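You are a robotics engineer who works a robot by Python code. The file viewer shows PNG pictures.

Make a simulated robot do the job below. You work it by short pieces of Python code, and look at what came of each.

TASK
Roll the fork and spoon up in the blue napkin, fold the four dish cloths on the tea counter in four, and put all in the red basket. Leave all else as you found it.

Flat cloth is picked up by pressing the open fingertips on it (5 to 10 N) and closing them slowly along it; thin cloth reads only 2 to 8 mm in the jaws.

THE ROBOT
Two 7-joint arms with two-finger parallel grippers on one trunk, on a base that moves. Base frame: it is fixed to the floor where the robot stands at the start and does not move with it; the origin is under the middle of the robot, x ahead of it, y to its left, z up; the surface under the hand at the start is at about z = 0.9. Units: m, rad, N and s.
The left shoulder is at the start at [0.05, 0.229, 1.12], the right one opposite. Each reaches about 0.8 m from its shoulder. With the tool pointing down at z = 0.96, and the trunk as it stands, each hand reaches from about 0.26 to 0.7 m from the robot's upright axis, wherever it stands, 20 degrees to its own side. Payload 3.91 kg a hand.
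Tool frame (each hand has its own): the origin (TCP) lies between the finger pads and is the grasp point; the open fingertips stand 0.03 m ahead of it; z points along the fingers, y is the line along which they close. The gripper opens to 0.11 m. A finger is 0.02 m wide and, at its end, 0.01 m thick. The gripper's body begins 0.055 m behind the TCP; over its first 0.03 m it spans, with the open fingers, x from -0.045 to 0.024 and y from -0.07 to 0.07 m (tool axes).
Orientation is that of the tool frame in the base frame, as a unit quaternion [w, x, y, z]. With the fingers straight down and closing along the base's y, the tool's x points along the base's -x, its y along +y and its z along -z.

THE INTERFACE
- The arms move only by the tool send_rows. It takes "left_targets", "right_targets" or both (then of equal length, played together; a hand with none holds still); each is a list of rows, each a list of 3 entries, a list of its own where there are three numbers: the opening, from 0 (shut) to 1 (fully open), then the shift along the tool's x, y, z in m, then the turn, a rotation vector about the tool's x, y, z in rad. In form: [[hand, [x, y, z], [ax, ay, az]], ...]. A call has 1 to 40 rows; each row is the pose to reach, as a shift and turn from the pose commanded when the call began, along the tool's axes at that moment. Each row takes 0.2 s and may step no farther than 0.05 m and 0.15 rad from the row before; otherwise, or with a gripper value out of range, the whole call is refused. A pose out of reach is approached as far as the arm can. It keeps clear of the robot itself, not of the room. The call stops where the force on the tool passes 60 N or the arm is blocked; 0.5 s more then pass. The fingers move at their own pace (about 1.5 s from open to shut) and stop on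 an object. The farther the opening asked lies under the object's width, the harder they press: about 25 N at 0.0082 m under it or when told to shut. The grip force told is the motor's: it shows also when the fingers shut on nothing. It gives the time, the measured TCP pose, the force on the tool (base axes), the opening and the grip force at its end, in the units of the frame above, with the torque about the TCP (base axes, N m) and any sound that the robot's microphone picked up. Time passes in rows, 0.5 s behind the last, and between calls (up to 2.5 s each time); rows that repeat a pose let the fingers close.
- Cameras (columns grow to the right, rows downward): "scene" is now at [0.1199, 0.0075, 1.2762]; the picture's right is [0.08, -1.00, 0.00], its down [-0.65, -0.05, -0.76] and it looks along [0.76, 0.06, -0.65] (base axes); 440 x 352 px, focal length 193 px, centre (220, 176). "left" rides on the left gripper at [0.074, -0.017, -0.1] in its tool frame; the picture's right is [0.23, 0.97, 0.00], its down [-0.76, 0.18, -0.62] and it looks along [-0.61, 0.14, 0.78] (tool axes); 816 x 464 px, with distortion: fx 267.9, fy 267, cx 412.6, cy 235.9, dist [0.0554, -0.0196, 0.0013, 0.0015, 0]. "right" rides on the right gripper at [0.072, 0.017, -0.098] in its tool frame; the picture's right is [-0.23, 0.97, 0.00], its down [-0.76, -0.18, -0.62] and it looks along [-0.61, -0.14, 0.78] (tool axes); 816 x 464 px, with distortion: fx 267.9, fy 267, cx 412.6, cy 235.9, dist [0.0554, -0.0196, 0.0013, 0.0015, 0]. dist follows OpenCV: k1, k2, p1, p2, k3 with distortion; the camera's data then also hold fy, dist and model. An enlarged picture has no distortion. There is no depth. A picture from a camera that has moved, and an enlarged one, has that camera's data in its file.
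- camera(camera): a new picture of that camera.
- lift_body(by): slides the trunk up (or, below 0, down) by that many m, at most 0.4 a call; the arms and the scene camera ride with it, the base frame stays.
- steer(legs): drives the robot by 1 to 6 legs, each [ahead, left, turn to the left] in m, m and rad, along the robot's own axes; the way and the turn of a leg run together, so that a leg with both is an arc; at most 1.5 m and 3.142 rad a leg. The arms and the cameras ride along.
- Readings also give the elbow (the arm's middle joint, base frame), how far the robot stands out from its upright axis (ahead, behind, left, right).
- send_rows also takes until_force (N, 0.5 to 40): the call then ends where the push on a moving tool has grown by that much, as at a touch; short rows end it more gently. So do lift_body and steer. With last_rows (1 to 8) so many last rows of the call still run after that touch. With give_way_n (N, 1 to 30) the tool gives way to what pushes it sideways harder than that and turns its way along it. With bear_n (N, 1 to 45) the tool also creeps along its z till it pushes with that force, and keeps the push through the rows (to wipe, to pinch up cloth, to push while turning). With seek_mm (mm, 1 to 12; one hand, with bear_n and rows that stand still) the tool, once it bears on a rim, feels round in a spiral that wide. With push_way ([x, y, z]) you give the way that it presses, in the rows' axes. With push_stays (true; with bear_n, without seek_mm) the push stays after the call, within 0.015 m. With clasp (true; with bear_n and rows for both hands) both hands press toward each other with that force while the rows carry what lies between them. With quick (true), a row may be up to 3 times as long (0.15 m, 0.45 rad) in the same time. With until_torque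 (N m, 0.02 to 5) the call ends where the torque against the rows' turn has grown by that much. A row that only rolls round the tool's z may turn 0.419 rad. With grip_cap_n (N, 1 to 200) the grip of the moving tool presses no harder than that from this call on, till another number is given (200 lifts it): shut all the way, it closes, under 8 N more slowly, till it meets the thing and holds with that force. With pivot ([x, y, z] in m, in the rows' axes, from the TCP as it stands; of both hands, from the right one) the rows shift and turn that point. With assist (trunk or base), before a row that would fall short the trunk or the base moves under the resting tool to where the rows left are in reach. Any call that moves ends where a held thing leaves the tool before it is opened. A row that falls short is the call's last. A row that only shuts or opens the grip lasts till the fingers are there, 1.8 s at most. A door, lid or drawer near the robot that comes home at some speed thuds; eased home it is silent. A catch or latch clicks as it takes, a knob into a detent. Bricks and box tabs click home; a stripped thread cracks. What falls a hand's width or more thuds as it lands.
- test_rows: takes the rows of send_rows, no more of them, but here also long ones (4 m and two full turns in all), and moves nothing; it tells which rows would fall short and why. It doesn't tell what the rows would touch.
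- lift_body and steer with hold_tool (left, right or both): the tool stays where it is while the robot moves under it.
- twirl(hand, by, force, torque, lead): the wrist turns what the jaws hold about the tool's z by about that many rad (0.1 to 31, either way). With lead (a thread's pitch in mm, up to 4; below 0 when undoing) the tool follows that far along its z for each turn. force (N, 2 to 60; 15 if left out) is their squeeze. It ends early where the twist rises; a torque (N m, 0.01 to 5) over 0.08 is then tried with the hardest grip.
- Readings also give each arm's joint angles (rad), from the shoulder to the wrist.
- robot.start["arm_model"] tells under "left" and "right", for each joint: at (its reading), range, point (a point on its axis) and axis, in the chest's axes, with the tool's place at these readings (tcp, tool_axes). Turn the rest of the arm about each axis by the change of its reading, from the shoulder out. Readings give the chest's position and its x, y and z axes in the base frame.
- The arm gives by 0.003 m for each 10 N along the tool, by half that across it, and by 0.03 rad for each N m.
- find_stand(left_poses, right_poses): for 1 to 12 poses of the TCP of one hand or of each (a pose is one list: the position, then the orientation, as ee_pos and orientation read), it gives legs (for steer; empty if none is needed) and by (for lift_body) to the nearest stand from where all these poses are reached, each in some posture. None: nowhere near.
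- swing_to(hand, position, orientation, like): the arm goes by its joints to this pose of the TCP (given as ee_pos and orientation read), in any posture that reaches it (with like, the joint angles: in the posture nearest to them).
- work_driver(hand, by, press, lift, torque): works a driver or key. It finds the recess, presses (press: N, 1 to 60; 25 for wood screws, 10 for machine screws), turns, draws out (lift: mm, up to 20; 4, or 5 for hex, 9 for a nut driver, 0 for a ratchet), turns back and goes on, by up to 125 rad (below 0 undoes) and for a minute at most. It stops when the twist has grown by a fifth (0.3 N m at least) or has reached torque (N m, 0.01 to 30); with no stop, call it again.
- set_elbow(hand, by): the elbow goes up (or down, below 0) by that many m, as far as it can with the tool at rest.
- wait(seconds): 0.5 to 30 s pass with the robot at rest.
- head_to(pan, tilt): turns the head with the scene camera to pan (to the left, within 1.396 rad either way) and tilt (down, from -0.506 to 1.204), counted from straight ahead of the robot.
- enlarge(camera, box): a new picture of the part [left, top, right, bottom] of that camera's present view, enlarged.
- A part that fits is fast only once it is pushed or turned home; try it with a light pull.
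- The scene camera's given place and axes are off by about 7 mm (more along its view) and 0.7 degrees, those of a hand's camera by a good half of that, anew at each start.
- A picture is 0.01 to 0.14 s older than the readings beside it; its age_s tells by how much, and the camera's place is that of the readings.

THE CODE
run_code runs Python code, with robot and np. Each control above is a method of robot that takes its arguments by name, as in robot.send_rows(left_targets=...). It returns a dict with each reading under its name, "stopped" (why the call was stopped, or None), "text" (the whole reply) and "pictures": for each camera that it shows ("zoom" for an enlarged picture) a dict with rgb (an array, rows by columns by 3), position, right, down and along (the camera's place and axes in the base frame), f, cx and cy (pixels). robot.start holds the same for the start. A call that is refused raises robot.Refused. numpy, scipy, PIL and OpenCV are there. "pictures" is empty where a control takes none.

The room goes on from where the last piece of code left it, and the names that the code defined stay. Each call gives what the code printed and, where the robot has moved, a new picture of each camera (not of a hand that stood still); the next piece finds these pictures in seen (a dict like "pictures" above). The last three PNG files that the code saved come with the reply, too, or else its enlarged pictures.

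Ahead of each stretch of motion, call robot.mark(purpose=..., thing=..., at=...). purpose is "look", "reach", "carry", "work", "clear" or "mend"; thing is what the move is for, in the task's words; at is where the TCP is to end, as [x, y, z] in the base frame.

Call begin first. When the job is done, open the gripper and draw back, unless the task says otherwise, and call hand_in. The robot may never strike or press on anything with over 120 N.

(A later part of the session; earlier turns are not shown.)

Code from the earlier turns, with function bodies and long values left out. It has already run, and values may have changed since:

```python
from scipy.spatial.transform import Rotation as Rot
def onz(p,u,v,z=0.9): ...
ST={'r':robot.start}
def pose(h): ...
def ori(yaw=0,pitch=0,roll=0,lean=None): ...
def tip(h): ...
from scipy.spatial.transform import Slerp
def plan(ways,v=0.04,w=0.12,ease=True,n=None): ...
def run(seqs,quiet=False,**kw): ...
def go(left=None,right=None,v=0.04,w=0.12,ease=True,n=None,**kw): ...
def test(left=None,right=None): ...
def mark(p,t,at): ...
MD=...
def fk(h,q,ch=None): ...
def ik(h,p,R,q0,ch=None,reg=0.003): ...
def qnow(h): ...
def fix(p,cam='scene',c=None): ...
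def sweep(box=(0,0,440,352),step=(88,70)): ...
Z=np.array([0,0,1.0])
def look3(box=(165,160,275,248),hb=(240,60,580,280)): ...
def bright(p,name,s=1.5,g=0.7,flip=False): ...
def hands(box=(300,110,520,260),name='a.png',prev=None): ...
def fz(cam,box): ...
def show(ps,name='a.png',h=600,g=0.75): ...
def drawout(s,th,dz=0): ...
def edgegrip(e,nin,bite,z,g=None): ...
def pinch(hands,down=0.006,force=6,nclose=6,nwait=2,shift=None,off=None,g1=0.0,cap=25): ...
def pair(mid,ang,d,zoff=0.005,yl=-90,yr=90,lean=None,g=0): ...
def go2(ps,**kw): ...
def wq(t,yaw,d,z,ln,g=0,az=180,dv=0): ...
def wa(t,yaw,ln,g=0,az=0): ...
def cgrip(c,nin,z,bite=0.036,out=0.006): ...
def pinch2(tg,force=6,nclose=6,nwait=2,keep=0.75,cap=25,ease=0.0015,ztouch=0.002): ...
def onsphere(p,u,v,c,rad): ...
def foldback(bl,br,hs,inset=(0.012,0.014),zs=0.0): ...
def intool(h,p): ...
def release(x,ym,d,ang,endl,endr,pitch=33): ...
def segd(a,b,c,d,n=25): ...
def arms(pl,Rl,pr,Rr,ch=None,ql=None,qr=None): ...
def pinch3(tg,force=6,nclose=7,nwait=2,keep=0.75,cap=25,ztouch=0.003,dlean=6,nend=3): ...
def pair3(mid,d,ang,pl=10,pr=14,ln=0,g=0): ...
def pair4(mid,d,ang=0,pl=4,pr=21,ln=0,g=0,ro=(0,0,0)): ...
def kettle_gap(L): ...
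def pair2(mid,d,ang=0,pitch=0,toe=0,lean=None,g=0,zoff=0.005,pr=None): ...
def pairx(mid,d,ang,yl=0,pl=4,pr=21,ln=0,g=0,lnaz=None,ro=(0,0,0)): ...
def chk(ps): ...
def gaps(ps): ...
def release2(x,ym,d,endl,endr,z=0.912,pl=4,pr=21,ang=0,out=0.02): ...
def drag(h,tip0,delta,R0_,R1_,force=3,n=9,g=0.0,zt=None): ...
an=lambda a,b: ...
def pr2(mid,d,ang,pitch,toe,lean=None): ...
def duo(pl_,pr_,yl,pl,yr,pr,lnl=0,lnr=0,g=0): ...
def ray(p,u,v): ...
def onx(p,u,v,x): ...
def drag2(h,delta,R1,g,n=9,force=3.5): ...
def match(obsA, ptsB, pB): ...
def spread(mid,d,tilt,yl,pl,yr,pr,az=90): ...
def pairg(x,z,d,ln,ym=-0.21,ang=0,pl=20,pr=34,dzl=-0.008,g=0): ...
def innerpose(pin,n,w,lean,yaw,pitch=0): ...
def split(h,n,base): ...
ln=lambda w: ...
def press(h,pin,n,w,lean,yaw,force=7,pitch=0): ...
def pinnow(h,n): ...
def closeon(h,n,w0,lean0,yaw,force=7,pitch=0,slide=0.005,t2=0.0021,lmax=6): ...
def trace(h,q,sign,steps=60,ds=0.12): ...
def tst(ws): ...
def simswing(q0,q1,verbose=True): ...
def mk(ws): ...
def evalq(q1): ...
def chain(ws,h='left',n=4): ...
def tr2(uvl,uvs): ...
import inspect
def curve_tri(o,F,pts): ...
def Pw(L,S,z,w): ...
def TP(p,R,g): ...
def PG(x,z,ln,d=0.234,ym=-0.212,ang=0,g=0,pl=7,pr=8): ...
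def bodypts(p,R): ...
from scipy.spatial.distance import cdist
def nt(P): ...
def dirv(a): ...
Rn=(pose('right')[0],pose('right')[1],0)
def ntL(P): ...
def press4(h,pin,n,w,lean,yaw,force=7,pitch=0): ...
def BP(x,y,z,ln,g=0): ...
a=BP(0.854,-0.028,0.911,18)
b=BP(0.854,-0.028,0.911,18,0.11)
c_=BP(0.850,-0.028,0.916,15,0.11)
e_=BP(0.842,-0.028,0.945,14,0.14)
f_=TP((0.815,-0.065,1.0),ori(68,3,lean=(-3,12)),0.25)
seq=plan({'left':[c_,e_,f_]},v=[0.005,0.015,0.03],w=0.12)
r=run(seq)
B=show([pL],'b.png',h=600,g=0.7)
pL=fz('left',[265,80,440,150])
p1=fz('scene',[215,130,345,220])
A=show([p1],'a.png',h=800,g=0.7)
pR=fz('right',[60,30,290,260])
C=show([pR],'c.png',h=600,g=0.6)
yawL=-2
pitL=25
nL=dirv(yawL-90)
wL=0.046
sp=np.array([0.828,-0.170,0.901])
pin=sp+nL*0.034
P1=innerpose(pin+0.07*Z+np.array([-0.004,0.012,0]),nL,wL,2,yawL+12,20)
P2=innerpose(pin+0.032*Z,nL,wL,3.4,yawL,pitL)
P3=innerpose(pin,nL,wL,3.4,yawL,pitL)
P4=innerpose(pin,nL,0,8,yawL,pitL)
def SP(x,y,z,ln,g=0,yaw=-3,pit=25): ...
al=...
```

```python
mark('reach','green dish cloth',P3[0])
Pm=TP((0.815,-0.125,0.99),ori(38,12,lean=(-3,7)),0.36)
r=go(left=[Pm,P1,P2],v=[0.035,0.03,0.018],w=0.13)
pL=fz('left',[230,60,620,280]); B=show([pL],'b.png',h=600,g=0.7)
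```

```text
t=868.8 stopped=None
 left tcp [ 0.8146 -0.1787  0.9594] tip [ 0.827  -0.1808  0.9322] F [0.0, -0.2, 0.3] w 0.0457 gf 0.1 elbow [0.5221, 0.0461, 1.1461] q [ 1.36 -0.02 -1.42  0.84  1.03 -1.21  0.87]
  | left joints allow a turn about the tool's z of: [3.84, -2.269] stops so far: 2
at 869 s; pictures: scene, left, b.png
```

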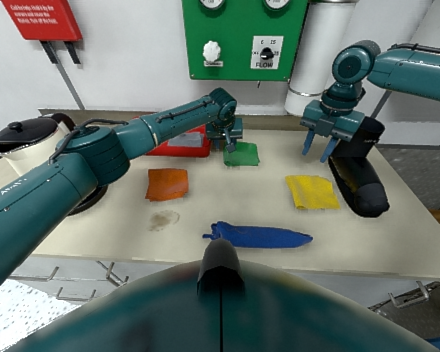

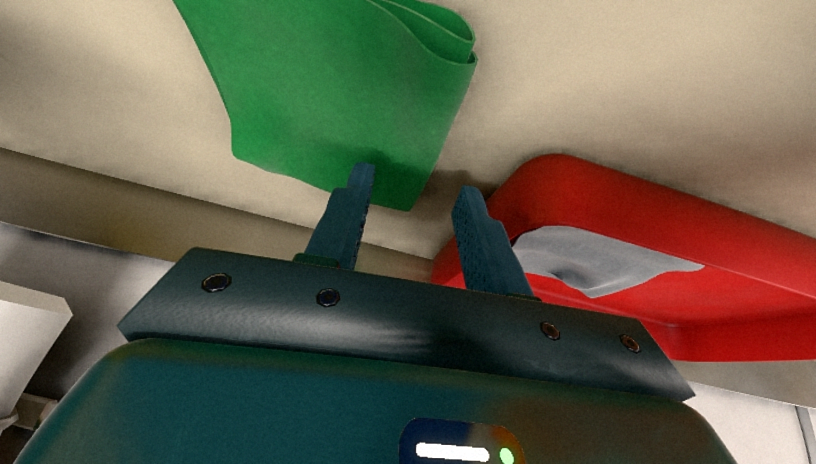

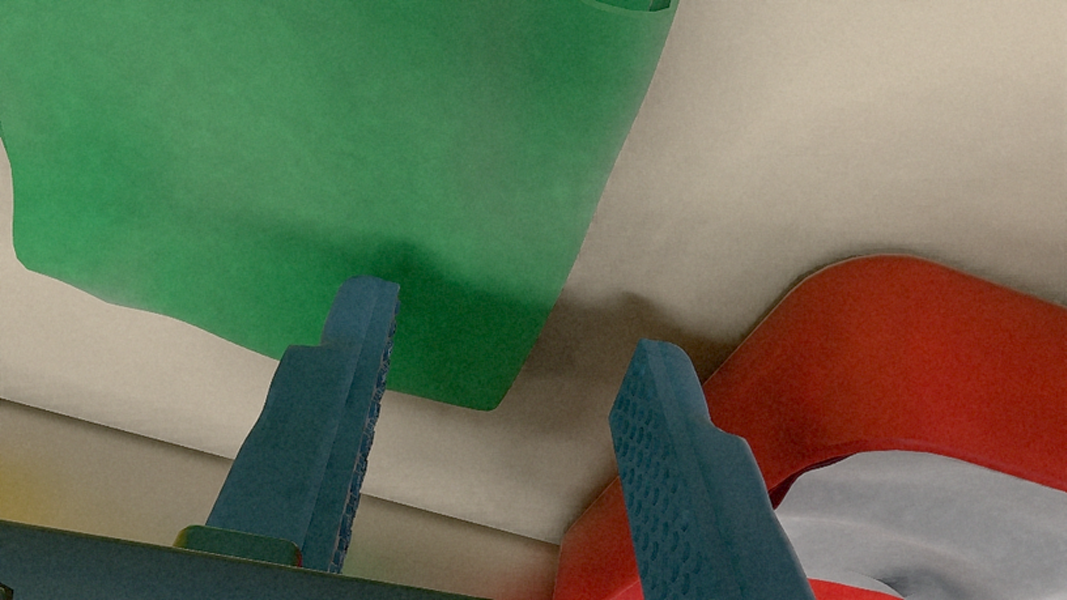

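```python
tL=dirv(yawL); pLr=fix(seen['left'],'left')
print('near',*ntL(onz(pLr,477,60,0.904)))
for nm,uv,z in (('mid',(610,175),0.903),('mid2',(555,300),0.903),('far',(497,405),0.904),('basket',(800,280),0.894),('basket',(705,385),0.894)):
    print(nm,*ntL(onz(*B(*uv),z)))
```

```text
near [ 0.7687 -0.1699] out 0.0320 t -0.0592
mid [ 0.8025 -0.17  ] out 0.0331 t -0.0255
mid2 [ 0.8402 -0.1719] out 0.0325 t 0.0122
far [ 0.8887 -0.1779] out 0.0282 t 0.0610
basket [ 0.8246 -0.1188] out 0.0851 t -0.0052
basket [ 0.87   -0.1221] out 0.0833 t 0.0403
at 869 s; pictures: none, as the robot has not moved
```

```python
def down(h): return [float(x) for x in pose(h)[1].inv().apply([0,0,-1])]
def press4(h,pin,n,w,lean,yaw,force=7,pitch=0):
    base=np.array(ST['r'][h+'_ft_torque'])
    r=run({h:[innerpose(pin+dz*Z,n,w,lean,yaw,pitch) for dz in (0.022,0.012,0.005,0.002,0.002,0.002,0.002)]},bear_n=force,push_way=down(h),quiet=True)
    cop=split(h,n,base); print('F',r[h+'_ft_force'],'cop',cop,'tip',tip(h),r['stopped']); return cop
def close4(h,n,w0,lean0,yaw,force=7,pitch=0,slide=0.003,t2=0.0036,lmax=8):
    pin=pinnow(h,n); f=lambda w: np.degrees(np.arcsin(t2/(w+0.006)))
    ws=[w0-0.004,w0-0.008]+list(np.linspace(w0-0.008,0,5)[1:])+[0,0,0]
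    seq=[innerpose(pin-n*slide*(1-w_/w0),n,w_,min(lean0+f(w_)-f(w0),lmax),yaw,pitch) for w_ in ws]
    return run({h:seq},bear_n=force,grip_cap_n=25,push_way=down(h))
pin=pin+0.004*tL+0.0015*nL
cop=press4('left',pin,nL,wL,3.4,yawL,pitch=pitL)
if -0.022<cop<0.02:
    r=close4('left',nL,wL,3.4,yawL,pitch=pitL)
pL=fz('left',[230,20,620,280]); B=show([pL],'b.png',h=600,g=0.7)
pR=fz('right',[60,100,260,280]); C=show([pR],'c.png',h=600,g=0.6)
```

```text
F [-0.6, 0.8, 8.3] cop -0.016 tip [ 0.83198937 -0.18204327  0.89883975] None
t=872.4 stopped=None
 left tcp [ 0.8193 -0.1979  0.9257] tip [ 0.8319 -0.2021  0.8988] F [-1.2, 1.1, 6.9] w 0.0115 gf 24.9 elbow [0.5149, 0.026, 1.127] q [ 1.29 -0.08 -1.39  0.71  1.   -1.08  0.85]
  | left joints allow a turn about the tool's z of: [3.84, -2.269] stops so far: 2
at 872 s; pictures: scene, left, b.png, c.png
```

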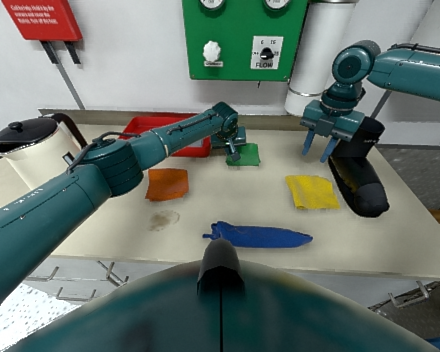

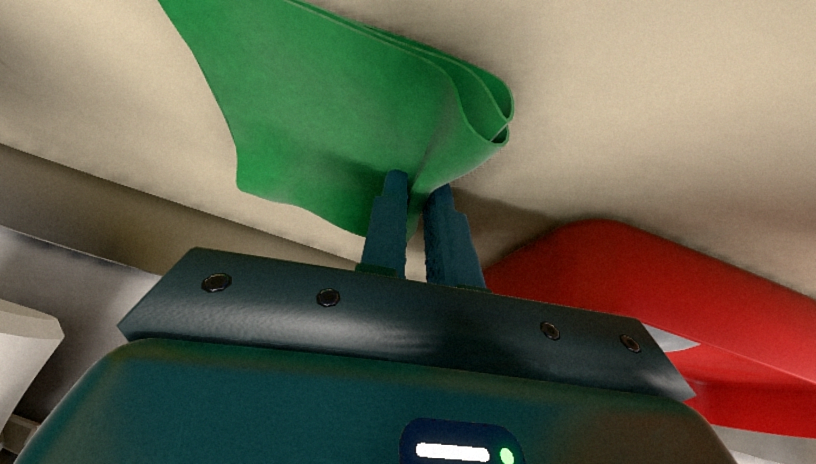

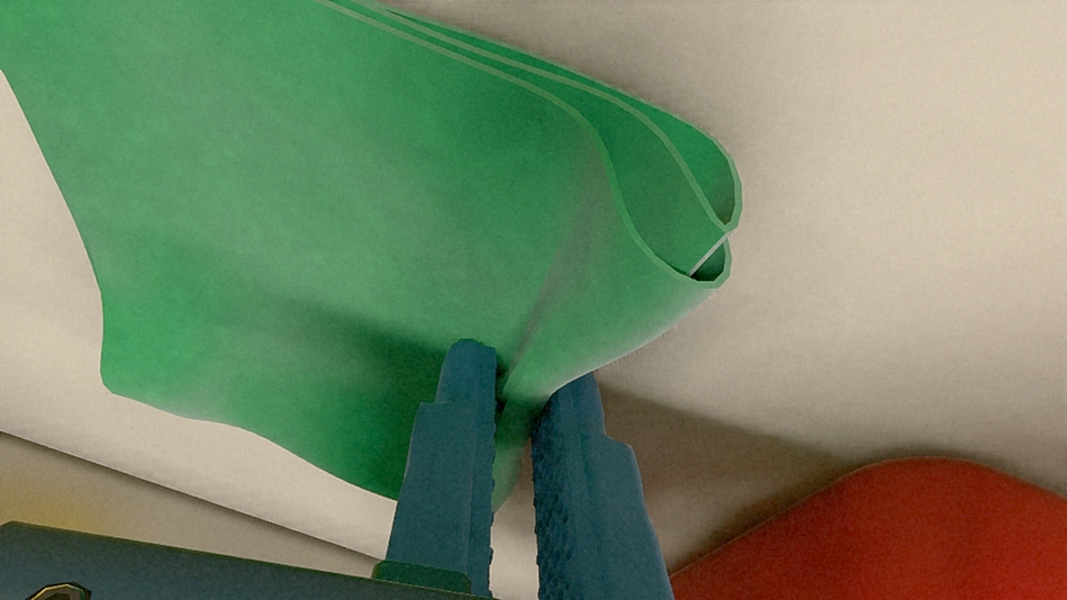

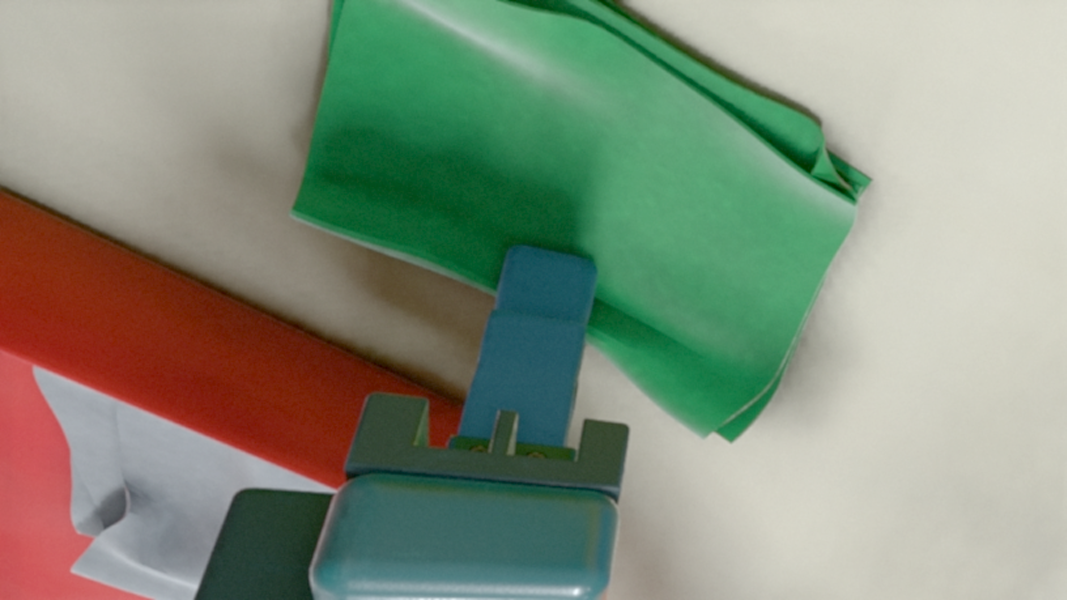

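```python
p,R=pose('left')
r=run({'left':[(p+0.003*Z,R,0),(p+0.005*Z,R,0),(p+0.005*Z,R,0),(p+0.005*Z,R,0)]})
pL=fz('left',[300,80,560,260]); B=show([pL],'b.png',h=600,g=0.7)
```

```text
t=873.3 stopped=None
 left tcp [ 0.8184 -0.1982  0.9269] tip [ 0.831  -0.2024  0.9   ] F [0.2, -0.1, 0.7] w 0.0112 gf 23.6 elbow [0.5149, 0.027, 1.1271] q [ 1.29 -0.08 -1.39  0.72  1.   -1.09  0.86]
  | left joints allow a turn about the tool's z of: [3.84, -2.269] stops so far: 2
at 873 s; pictures: scene, b.png
```

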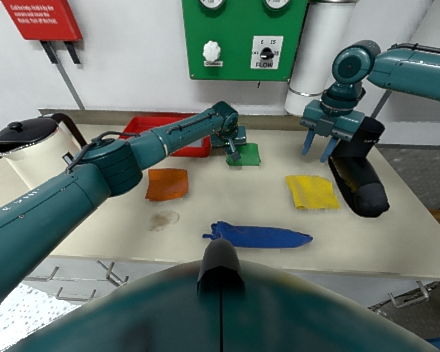

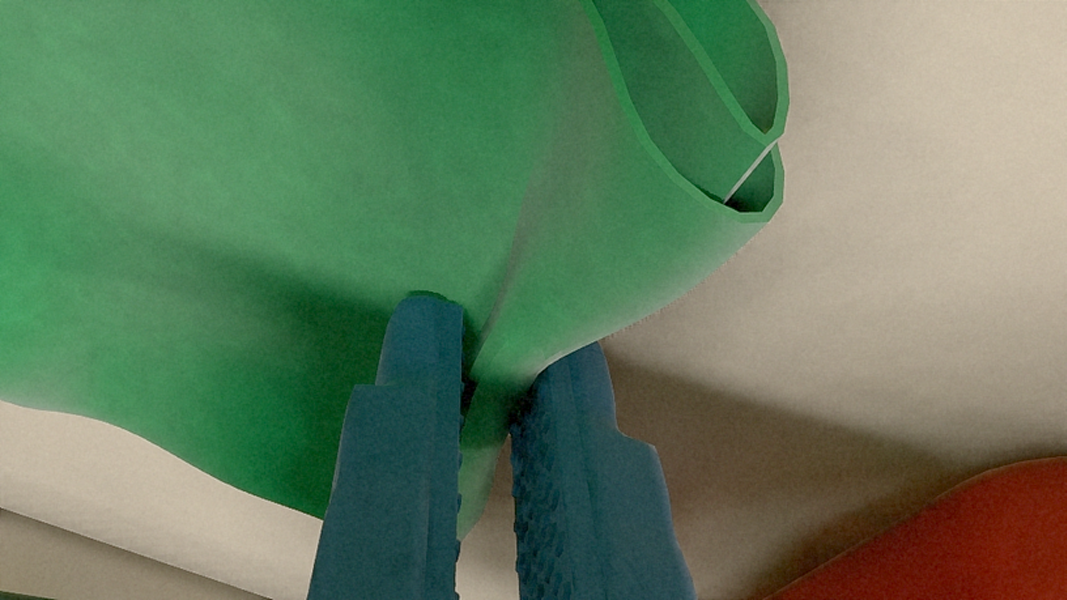

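```python
mark('carry','green dish cloth',SP(0.893,0.02,0.925,22)[0])
r=go(left=[SP(0.832,-0.205,0.925,10),SP(0.838,-0.20,0.965,13)],v=0.015,w=0.08)
pL=fz('left',[230,20,620,280]); B=show([pL],'b.png',h=600,g=0.7)
pR=fz('right',[30,100,260,320]); C=show([pR],'c.png',h=600,g=0.6)
```

```text
t=874.9 stopped=None
 left tcp [ 0.8266 -0.1932  0.9919] tip [ 0.8387 -0.1999  0.9653] F [-0.1, -0.4, -0.2] w 0.0109 gf 23.3 elbow [0.523, 0.0469, 1.1499] q [ 1.36 -0.02 -1.28  0.8   1.08 -1.17  0.8 ]
  | left joints allow a turn about the tool's z of: [3.84, -2.269] stops so far: 2
at 875 s; pictures: scene, left, b.png, c.png
```

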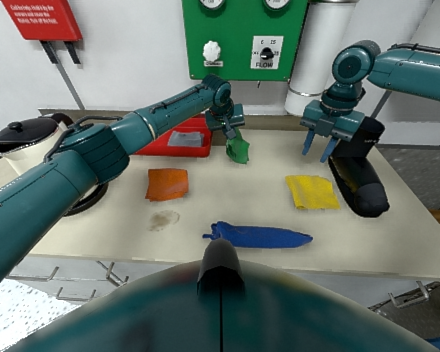

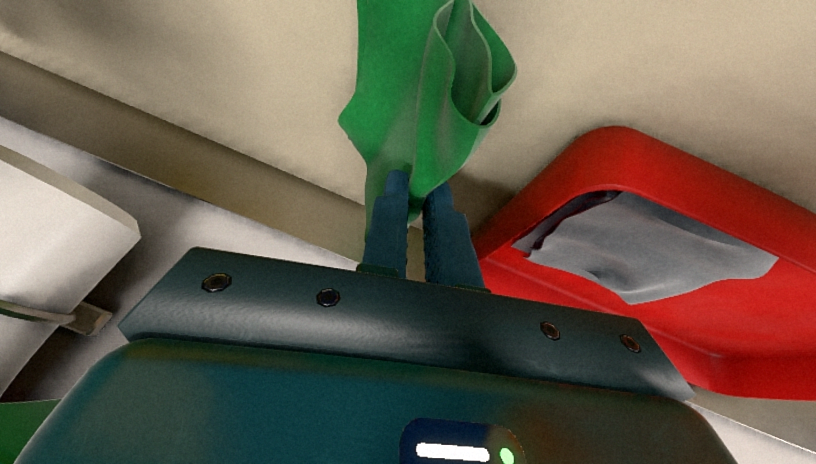

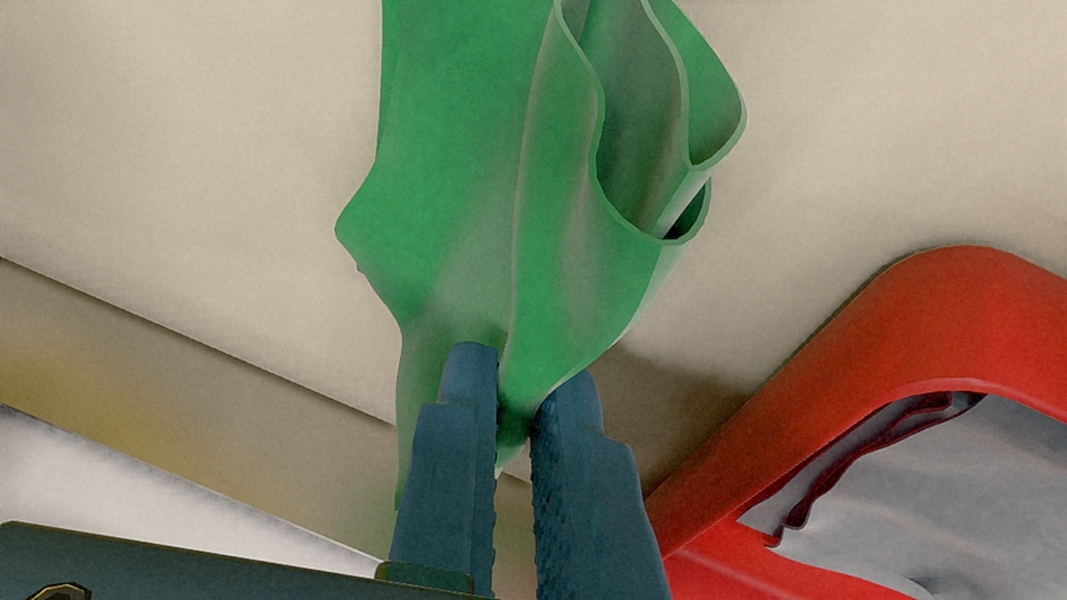

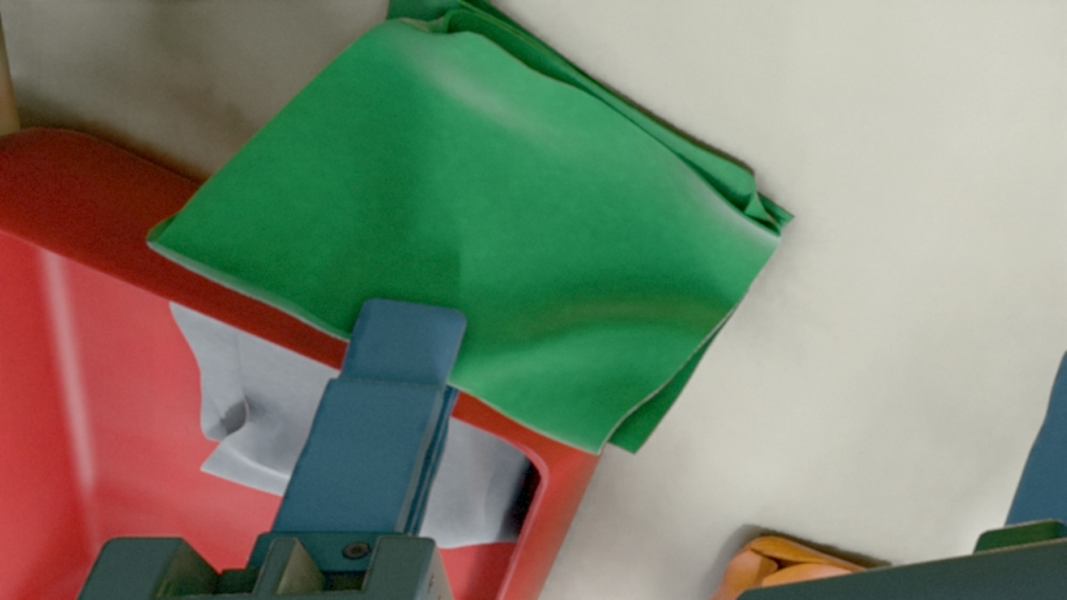

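```python
def handpts(p,R,cam=(0.084,-0.019,-0.113)):
    g=[[x,y,z] for x in np.linspace(-0.045,0.024,4) for y in np.linspace(-0.07,0.07,5) for z in (-0.055,-0.085,-0.11)]
    g+=[[0.045*np.cos(a),0.045*np.sin(a),z] for a in np.linspace(0,6.28,12) for z in (-0.13,-0.17,-0.21,-0.24)]
    g+=[[cam[0]+a,cam[1]+b,cam[2]+c] for a in (-0.02,0.02) for b in (-0.02,0.02) for c in (-0.02,0.02)]
    return p+R.apply(np.array(g))
def boxd(P,lo,hi): return np.linalg.norm(np.maximum(0,np.maximum(np.array(lo)-P,P-np.array(hi))),axis=1).min()
def wallgap(p,R,h='left'):
    P=handpts(p,R,(0.084,-0.019,-0.113) if h=='left' else (0.082,0.019,-0.111))
    return round(min(boxd(P,(0.89,-0.365,1.132),(1.1,-0.063,1.6)),boxd(P,(0.845,-0.16,1.19),(0.9,-0.115,1.245)),boxd(P,(0.86,-0.31,1.19),(0.9,-0.25,1.25)),boxd(P,(0.925,-0.30,1.085),(0.955,-0.27,1.14))),3)
al=[SP(0.856,-0.183,1.002,15),SP(0.880,-0.138,1.0,18),SP(0.891,-0.085,0.988,21),SP(0.894,-0.035,0.972,23)]
wg=[wallgap(*p[:2]) for p in al]; print(wg)
t=test(left=al)
if 'every row' in t['text'] and min(wg)>0.012:
    r=go(left=al,v=0.02,w=0.08)
    pL=fz('left',[150,0,600,280]); B=show([pL],'b.png',h=600,g=0.7)
    p1=fz('scene',[130,90,250,170]); A=show([p1],'a.png',h=600,g=0.7)
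    pR=fz('right',[0,120,240,380]); C=show([pR],'c.png',h=600,g=0.6)
```

```text
[np.float64(0.031), np.float64(0.018), np.float64(0.009), np.float64(0.023)]
every row is in reach
at 875 s; pictures: scene
```

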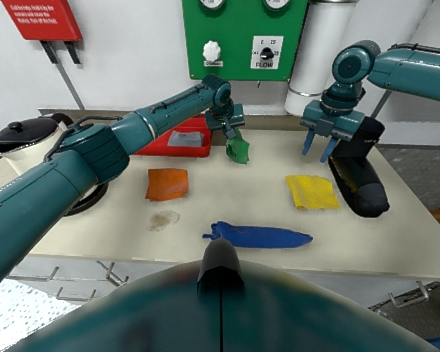

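```python
al=[SP(0.855,-0.183,0.998,14,pit=26),SP(0.877,-0.138,0.992,15,pit=28),SP(0.889,-0.085,0.981,17,pit=29),SP(0.893,-0.035,0.970,22,pit=27)]
wg=[wallgap(*p[:2]) for p in al]; print(wg)
t=test(left=al)
if 'every row' in t['text'] and min(wg)>0.02:
    r=go(left=al,v=0.02,w=0.08)
    pL=fz('left',[150,0,600,280]); B=show([pL],'b.png',h=600,g=0.7)
    p1=fz('scene',[130,90,250,170]); A=show([p1],'a.png',h=600,g=0.7)
    pR=fz('right',[0,120,240,380]); C=show([pR],'c.png',h=600,g=0.6)
```

```text
[np.float64(0.036), np.float64(0.029), np.float64(0.023), np.float64(0.026)]
every row is in reach
t=877.8 stopped=None
 left tcp [ 0.8789 -0.0246  0.9939] tip [ 0.8923 -0.0353  0.9693] F [0.2, -0.6, 0.0] w 0.0105 gf 22.3 elbow [0.5119, 0.1451, 1.136] q [ 1.29  0.3  -1.09  0.78  1.28 -1.06  0.41]
  | left joints allow a turn about the tool's z of: [3.316, -2.618] stops so far: 2
at 878 s; pictures: scene, left, b.png, a.png, c.png
```

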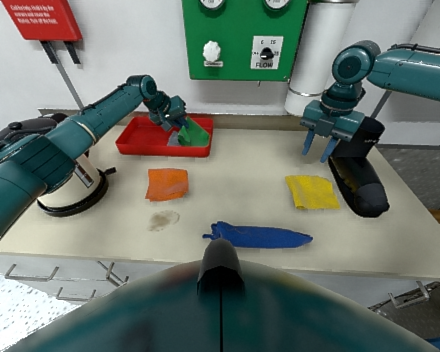

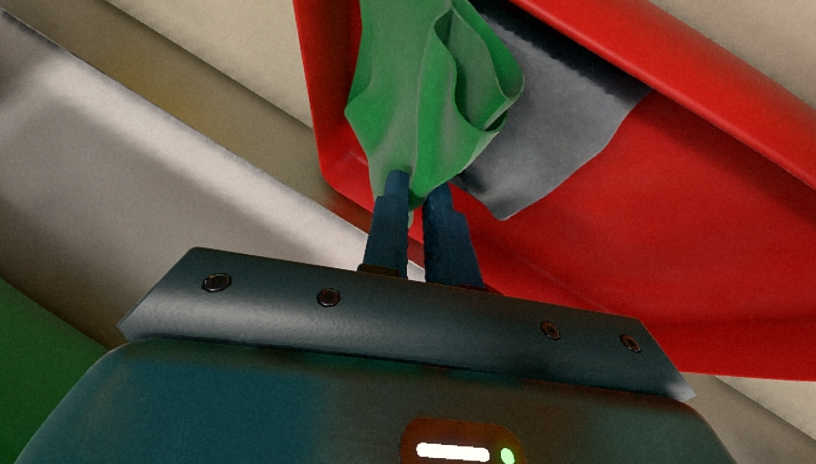

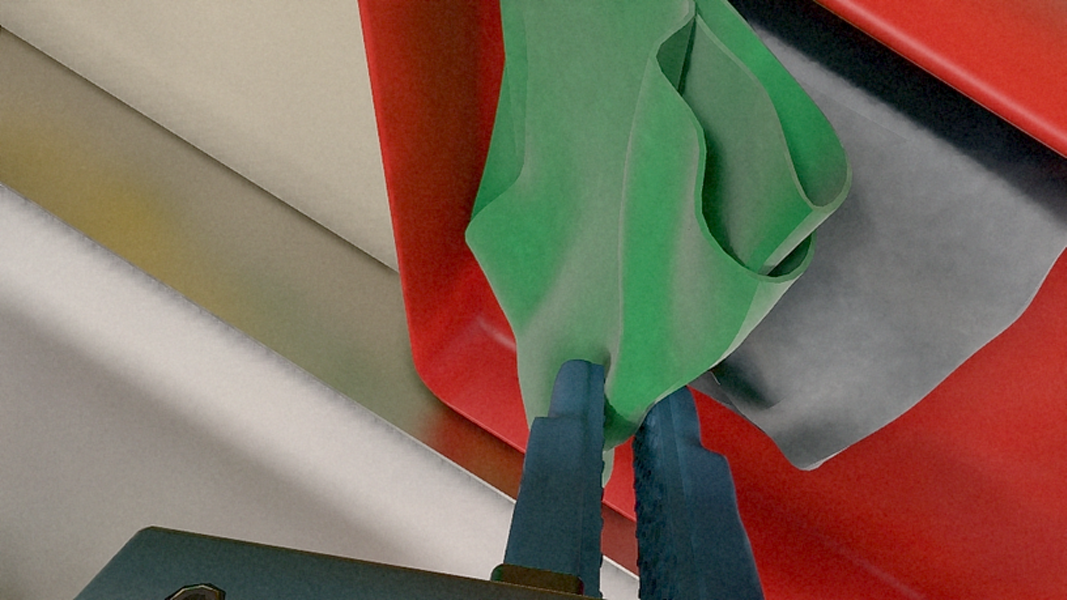

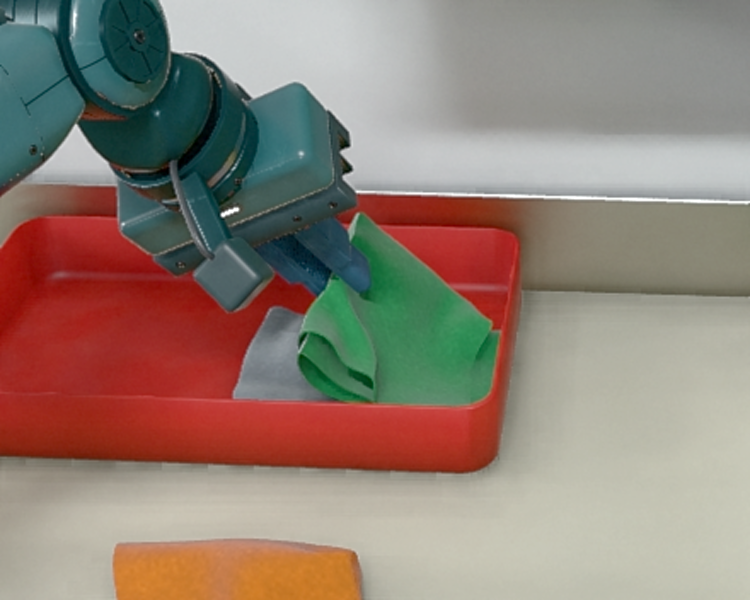

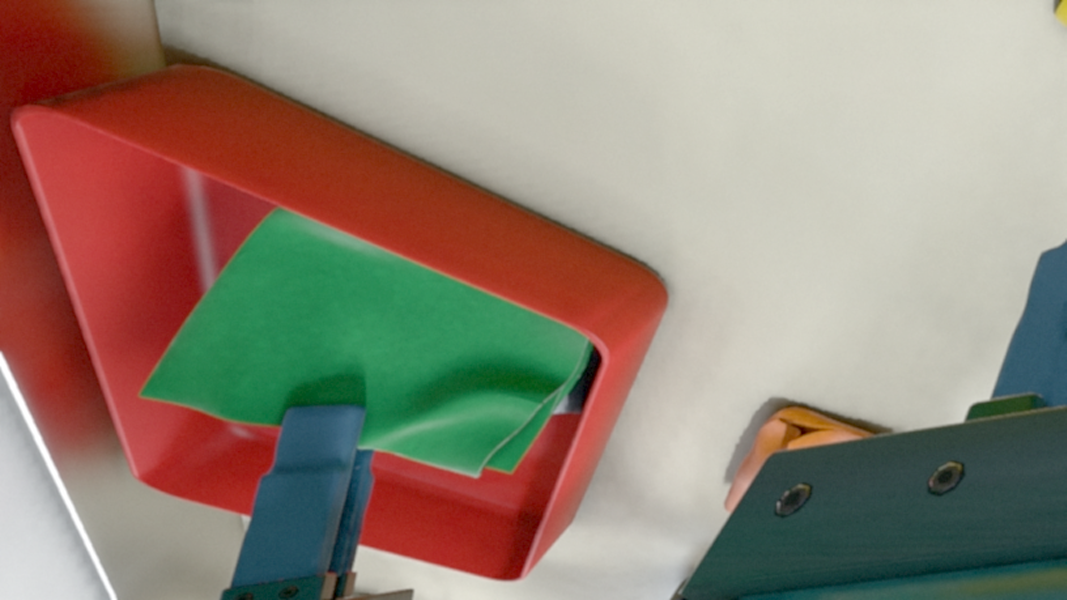

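```python
r=go(left=[SP(0.894,-0.012,0.947,22,pit=26),SP(0.895,0.002,0.925,22,pit=25.5)],v=0.012,w=0.07,quiet=True); print(r['stopped'],r['left_ft_force'],tip('left'))
b=SP(0.895,0.002,0.925,22,0.2,pit=25.5); c_=SP(0.894,0.016,0.928,21,0.22,pit=25.5); e_=SP(0.888,0.028,0.955,17,0.26,pit=26); f_=TP((0.835,0.03,1.0),ori(-25,16,lean=(-30,5)),0.34); g_=TP((0.765,0.015,0.995),ori(-60,5,lean=(0,4)),0.40)
al=[b,c_,e_,f_,g_]; print(gaps([(p,Rn) for p in al])); t=test(left=al)
print([np.round(p[0]+p[1].apply([0.084,-0.019,-0.113]),3) for p in al])
```

```text
None [0.2, -0.4, 0.1] [0.89488377 0.00191195 0.92467954]
[(np.float64(0.507), np.float64(0.094), np.float64(0.0)), (np.float64(0.517), np.float64(0.086), np.float64(0.0)), (np.float64(0.51), np.float64(0.082), np.float64(0.0)), (np.float64(0.474), np.float64(0.098), np.float64(0.0)), (np.float64(0.438), np.float64(0.109), np.float64(0.0))]
every row is in reach
[array([0.759, 0.026, 1.018]), array([0.758, 0.039, 1.022]), array([0.75 , 0.044, 1.048]), array([0.71 , 0.068, 1.104]), array([0.691, 0.089, 1.125])]
at 880 s; pictures: scene, left
```

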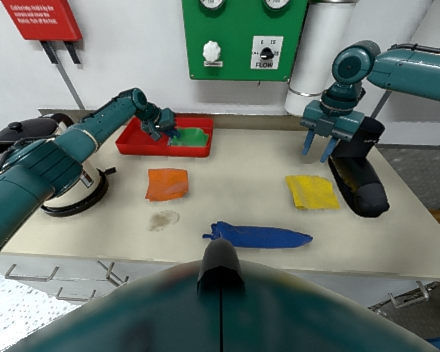

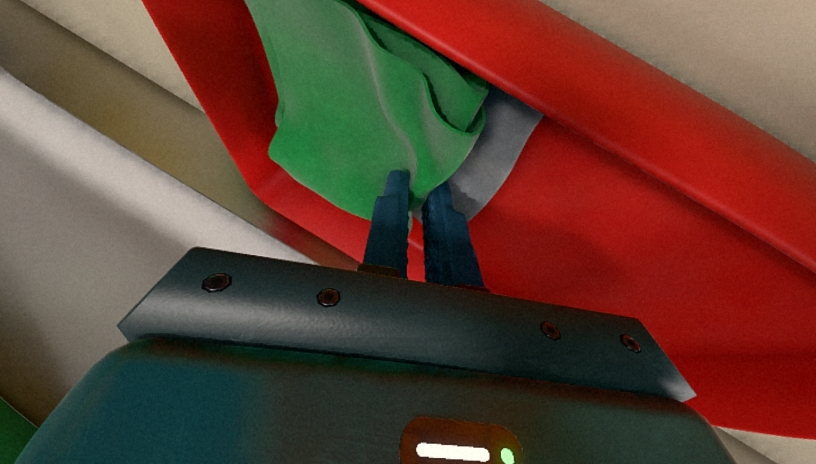

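```python
f_=TP((0.835,0.02,1.0),ori(25,20,lean=(-40,8)),0.34); g_=TP((0.765,0.005,0.995),ori(65,20,lean=(0,3)),0.40)
al=[b,c_,e_,f_,g_]; print(gaps([(p,Rn) for p in al]),[wallgap(*p[:2]) for p in al]); t=test(left=al)
if 'every row' in t['text']:
    mark('clear','green dish cloth',g_[0])
    seq=plan({'left':[c_,e_,f_,g_]},v=[0.007,0.016,0.03,0.03],w=0.13)
    seq['left']=[b,b]+[(p,R,max(g,0.2)) for p,R,g in seq['left'][1:]]
    r=run(seq)
    pL=fz('left',[60,60,600,340]); B=show([pL],'b.png',h=700,g=0.7)
    p1=fz('scene',[110,90,240,210]); A=show([p1],'a.png',h=700,g=0.7)
    pR=fz('right',[0,120,240,380]); C=show([pR],'c.png',h=600,g=0.6)
```

```text
[(np.float64(0.507), np.float64(0.094), np.float64(0.0)), (np.float64(0.517), np.float64(0.086), np.float64(0.0)), (np.float64(0.51), np.float64(0.082), np.float64(0.0)), (np.float64(0.416), np.float64(0.113), np.float64(0.0)), (np.float64(0.343), np.float64(0.13), np.float64(0.0))] [np.float64(0.074), np.float64(0.081), np.float64(0.073), np.float64(0.049), np.float64(0.079)]
every row is in reach
t=883.4 stopped=None
 left tcp [ 0.7595 -0.0052  1.0228] tip [0.7653 0.0042 0.9949] F [0.3, -0.2, 0.2] w 0.0445 gf 0.1 elbow [0.5159, 0.1491, 1.1579] q [ 1.38  0.31 -1.28  1.23  0.95 -1.83  1.94]
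  | left joints allow a turn about the tool's z of: [5.061, -1.222] stops so far: 2
at 883 s; pictures: scene, left, b.png, a.png, c.png
```

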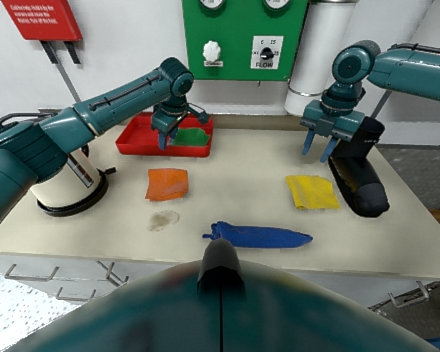

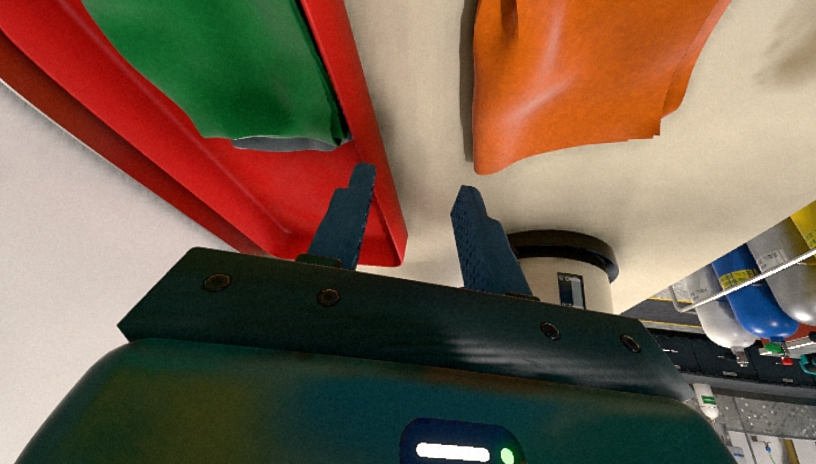

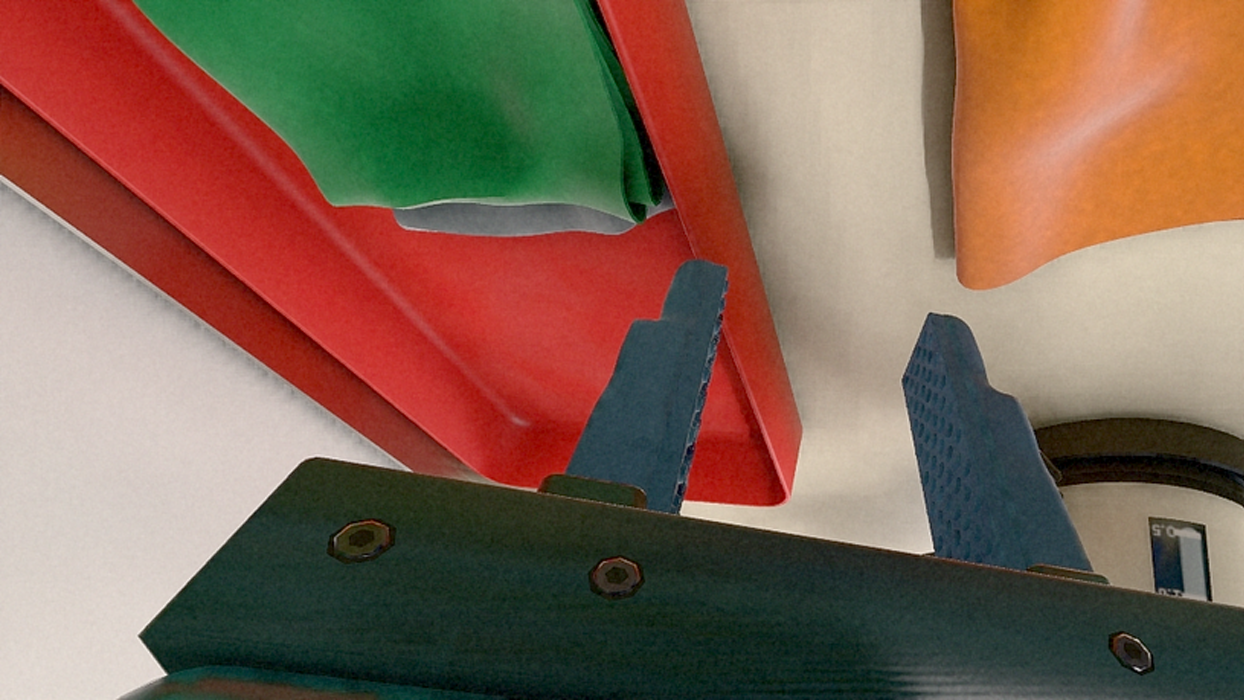

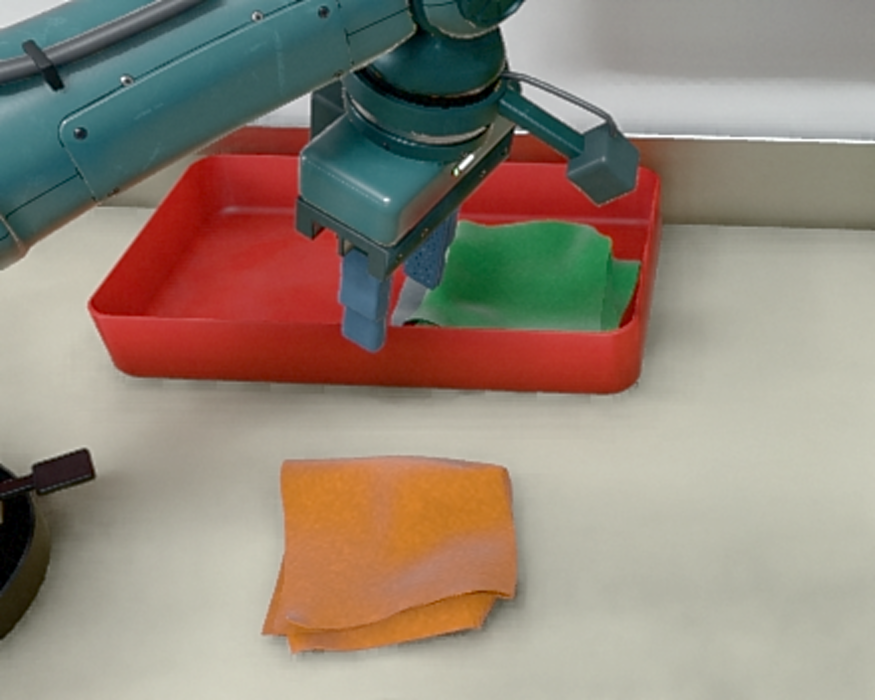

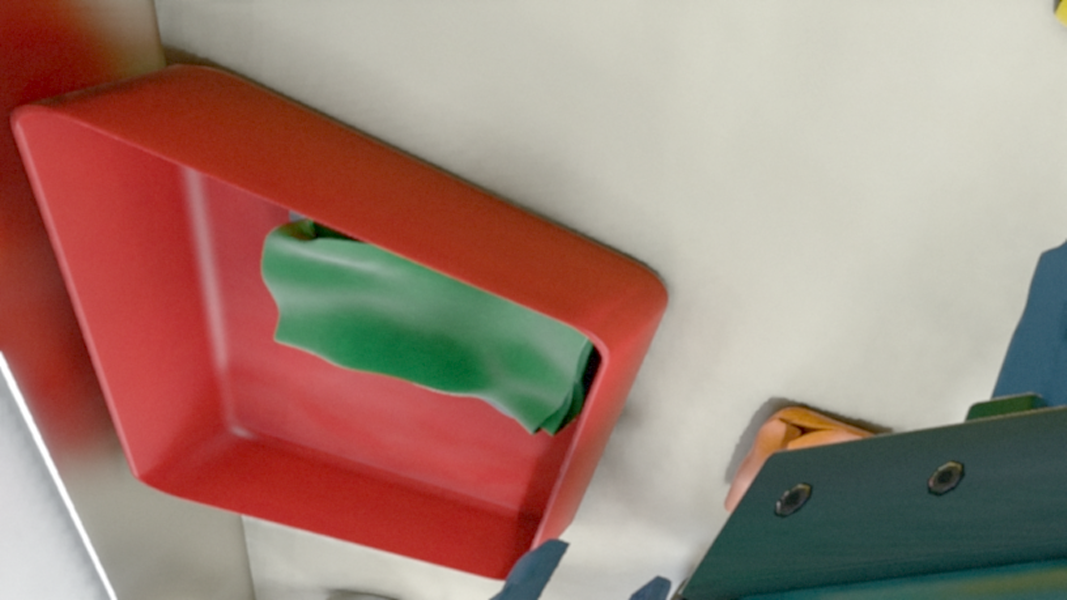

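```python
pLr=fix(seen['left'],'left')
for nm,uv,z in (('left',(282,462),0.908),('mid',(395,457),0.908),('right',(508,467),0.906),('NL',(263,632),0.9),('NR',(516,596),0.9)): print('orange',nm,np.round(onz(*A(*uv),z),4))
print('cam',np.round(onz(pLr,476,172,0.908),4),np.round(onz(pLr,474,90,0.905),4),np.round(onz(pLr,477,10,0.905),4))
print('green',[np.round(onz(*B(*uv),0.915),3) for uv in ((332,205),(500,200),(643,222))],'grey',[np.round(onz(*B(*uv),0.903),3) for uv in ((400,228),(500,236),(620,233))])
yawL=90; pitL=23; nL=dirv(180); wL=0.046
sp=np.array([0.733,0.008,0.901]); pin=sp+nL*0.034
P2=innerpose(pin+0.035*Z,nL,wL,3.4,yawL,pitL); P3=innerpose(pin,nL,wL,3.4,yawL,pitL); P4=innerpose(pin,nL,0,8,yawL,pitL)
def SQ(x,y,z,ln,g=0,yaw=-3,pit=25): return TP((x,y,z),ori(yaw,pit,lean=(yaw+90,ln)),g)
al=[P2,P3,P4,SQ(0.70,0.01,0.95,4,yaw=82,pit=21),SQ(0.715,0.025,1.02,4,yaw=55,pit=18),SQ(0.77,0.06,1.07,8,yaw=22,pit=22),SQ(0.85,0.12,1.075,14,yaw=3,pit=25),SQ(0.898,0.175,1.03,20),SQ(0.898,0.135,1.003,22),SQ(0.895,0.09,0.965,22),SQ(0.893,0.055,0.915,22)]
print(gaps([(p,Rn) for p in al]),[wallgap(*p[:2]) for p in al])
t=test(left=al); chain([(q[0]+q[1].apply([0,0,0.03]),q[1]) for q in al],'left');
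```

```text
orange left [0.7349 0.0778 0.908 ]
orange mid [0.7392 0.0148 0.908 ]
orange right [ 0.7334 -0.0498  0.906 ]
orange NL [0.6218 0.0606 0.9   ]
orange NR [ 0.6452 -0.0636  0.9   ]
cam [0.734  0.0802 0.908 ] [0.7345 0.0047 0.905 ] [ 0.7323 -0.0393  0.905 ]
green [array([0.972, 0.011, 0.915]), array([0.899, 0.017, 0.915]), array([0.848, 0.033, 0.915])] grey [array([0.967, 0.034, 0.903]), array([0.923, 0.043, 0.903]), array([0.868, 0.046, 0.903])]
[(np.float64(0.336), np.float64(0.138), np.float64(0.0)), (np.float64(0.344), np.float64(0.141), np.float64(0.0)), (np.float64(0.342), np.float64(0.138), np.float64(0.0)), (np.float64(0.336), np.float64(0.123), np.float64(0.0)), (np.float64(0.363), np.float64(0.121), np.float64(0.0)), (np.float64(0.406), np.float64(0.135), np.float64(0.0)), (np.float64(0.478), np.float64(0.13), np.float64(0.0)), (np.float64(0.531), np.float64(0.107), np.float64(0.0)), (np.float64(0.487), np.float64(0.116), np.float64(0.0)), (np.float64(0.445), np.float64(0.128), np.float64(0.0)), (np.float64(0.42), np.float64(0.149), np.float64(0.0))] [np.float64(0.068), np.float64(0.08), np.float64(0.085), np.float64(0.1), np.float64(0.114), np.float64(0.094), np.float64(0.095), np.float64(0.125), np.float64(0.084), np.float64(0.07), np.float64(0.068)]
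every row is in reach
[ 1.27  0.24 -1.27  1.1   0.96 -1.96  2.31] 0.0 [0.513 0.125 1.125]
[ 1.22  0.22 -1.29  1.06  0.93 -1.89  2.31] 0.0 [0.509 0.121 1.11 ]
[ 1.21  0.24 -1.28  1.1   0.98 -1.96  2.31] 0.0 [0.507 0.126 1.106]
[ 1.27  0.34 -1.27  1.31  1.01 -1.99  2.27] 0.0 [0.506 0.155 1.126]
[ 1.39  0.45 -1.24  1.46  1.08 -1.96  1.82] 0.0 [0.503 0.189 1.165]
[ 1.52  0.52 -1.29  1.39  1.06 -1.79  1.11] 0.0 [0.497 0.209 1.201]
[ 1.56  0.51 -1.34  1.08  1.02 -1.53  0.52] 0.0 [0.499 0.206 1.212]
[ 1.52  0.42 -1.38  0.73  0.98 -1.3   0.21] 0.0 [0.51  0.181 1.198]
[ 1.48  0.35 -1.42  0.75  0.93 -1.29  0.31] 0.0 [0.516 0.16  1.186]
[ 1.43  0.27 -1.45  0.73  0.89 -1.27  0.41] 0.0 [0.521 0.134 1.168]
[ 1.36  0.15 -1.48  0.61  0.86 -1.19  0.46] 0.0 [0.522 0.099 1.145]
at 883 s; pictures: scene
```

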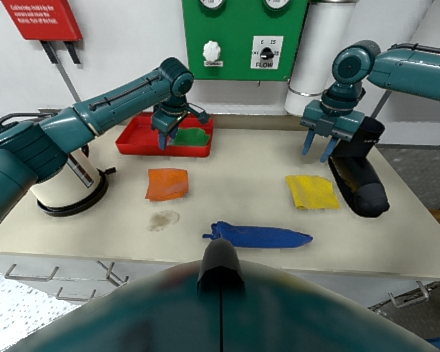

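```python
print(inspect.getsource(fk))
def chain2(al,h,ch,q=None,P0=None,n=4):
    q=qnow(h) if q is None else q
    P0,R0_=pose(h) if P0 is None else P0
    for P1,R_,_ in al:
        for f_ in np.linspace(1/n,1,n):
            q,e,_=ik(h,P0+(P1-P0)*f_,Slerp([0,1],Rot.concatenate([R0_,R_]))(f_),q,ch)
        P0,R0_=P1,R_; L=fk(h,q,ch)[2]; print(np.round(q,2),round(e,4),np.round(L[3],3),round(kettle_gap(L),3))
    return q
ch=np.array([0.169,-0.1577,1.27])
q=chain2(al,'left',ch)
print('yellow')
nY=dirv(-91); pinY=np.array([0.651,-0.370,0.901])+nY*0.034
Y=[TP((0.75,-0.1,1.0),ori(0,25),0),innerpose(pinY+0.04*Z,nY,0.046,3.4,-1,27),innerpose(pinY,nY,0.046,3.4,-1,27),innerpose(pinY,nY,0,8,-1,27)]
chain2(Y,'left',ch,q,al[-1][:2]); chain2(Y,'left',None,q,al[-1][:2]);
```

```text
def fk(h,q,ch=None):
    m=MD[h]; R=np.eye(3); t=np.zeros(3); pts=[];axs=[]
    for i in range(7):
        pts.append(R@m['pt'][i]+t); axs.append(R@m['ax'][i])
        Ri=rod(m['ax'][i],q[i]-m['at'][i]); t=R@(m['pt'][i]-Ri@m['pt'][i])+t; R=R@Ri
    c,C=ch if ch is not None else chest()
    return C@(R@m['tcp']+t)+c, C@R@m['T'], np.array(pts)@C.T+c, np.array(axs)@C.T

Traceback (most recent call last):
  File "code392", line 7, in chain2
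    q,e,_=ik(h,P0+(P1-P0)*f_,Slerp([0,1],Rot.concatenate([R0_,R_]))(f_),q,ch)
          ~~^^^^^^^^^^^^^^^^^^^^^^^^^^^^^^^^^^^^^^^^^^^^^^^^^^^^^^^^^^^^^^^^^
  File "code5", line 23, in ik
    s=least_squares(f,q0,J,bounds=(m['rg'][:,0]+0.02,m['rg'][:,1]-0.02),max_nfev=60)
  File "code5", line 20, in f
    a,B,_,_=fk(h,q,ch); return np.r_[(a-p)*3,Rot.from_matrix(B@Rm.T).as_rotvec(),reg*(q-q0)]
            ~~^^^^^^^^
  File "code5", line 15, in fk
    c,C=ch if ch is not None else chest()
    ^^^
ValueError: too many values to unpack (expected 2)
at 883 s; pictures: none, as the robot has not moved
```

```python
ch=(np.array([0.169,-0.1577,1.27]),np.eye(3))
q=chain2(al,'left',ch)
print('yellow')
nY=dirv(-91); pinY=np.array([0.651,-0.370,0.901])+nY*0.034
Y=[TP((0.75,-0.1,1.0),ori(0,25),0),innerpose(pinY+0.04*Z,nY,0.046,3.4,-1,27),innerpose(pinY,nY,0.046,3.4,-1,27),innerpose(pinY,nY,0,8,-1,27)]
chain2(Y,'left',ch,q,al[-1][:2]); chain2(Y,'left',None,q,al[-1][:2]); print(MD['left']['rg'])
```

```text
[ 1.19  0.21 -1.31  1.01  0.91 -1.84  2.3 ] 0.0 [0.506 0.116 1.16 ] 0.159
[ 1.15  0.18 -1.33  0.94  0.88 -1.76  2.29] 0.0 [0.502 0.108 1.147] 0.163
[ 1.13  0.2  -1.32  0.99  0.92 -1.83  2.29] 0.0 [0.499 0.114 1.143] 0.159
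[ 1.17  0.32 -1.3   1.25  0.94 -1.88  2.26] 0.0 [0.498 0.15  1.159] 0.143
[ 1.29  0.45 -1.28  1.45  1.01 -1.86  1.83] 0.0 [0.496 0.19  1.196] 0.141
[ 1.42  0.54 -1.33  1.41  1.01 -1.7   1.15] 0.0 [0.493 0.213 1.234] 0.155
[ 1.47  0.52 -1.37  1.1   0.98 -1.43  0.57] 0.0 [0.496 0.209 1.245] 0.148
[ 1.43  0.41 -1.41  0.7   0.96 -1.19  0.25] 0.0 [0.509 0.177 1.231] 0.123
[ 1.39  0.32 -1.45  0.68  0.91 -1.18  0.34] 0.0 [0.515 0.151 1.219] 0.133
[ 1.34  0.21 -1.47  0.61  0.87 -1.15  0.42] 0.0 [0.518 0.117 1.201] 0.15
[ 1.27  0.02 -1.49  0.34  0.86 -1.02  0.4 ] 0.0 [0.516 0.059 1.18 ] 0.184
yellow
[ 1.26  0.35 -1.36  1.49  0.88 -1.45  1.11] 0.0 [0.504 0.158 1.183] 0.145
[ 1.18 -0.38 -1.57  1.    0.73 -1.35  1.46] 0.011 [ 0.479 -0.063  1.164] 0.318
[ 1.08 -0.38 -1.57  0.95  0.63 -1.29  1.44] 0.0147 [ 0.467 -0.063  1.139] 0.318
[ 1.08 -0.38 -1.57  0.96  0.64 -1.22  1.48] 0.0203 [ 0.466 -0.063  1.138] 0.319
[ 1.36  0.35 -1.31  1.52  0.97 -1.55  1.1 ] 0.0 [0.512 0.159 1.152] 0.126
[ 1.35 -0.38 -1.57  1.06  0.89 -1.42  1.48] 0.0078 [ 0.493 -0.063  1.148] 0.308
[ 1.24 -0.38 -1.57  1.03  0.78 -1.38  1.47] 0.0096 [ 0.484 -0.063  1.118] 0.308
[ 1.24 -0.38 -1.57  1.03  0.78 -1.3   1.51] 0.0152 [ 0.484 -0.063  1.117] 0.308
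[[-1.15192  2.96706]
 [-0.40143  2.56563]
 [-2.56563  2.56563]
 [ 0.03491  2.51327]
 [-2.86234  2.86234]
 [-2.00713  2.00713]
 [-3.00197  3.00197]]
at 883 s; pictures: none, as the robot has not moved
```

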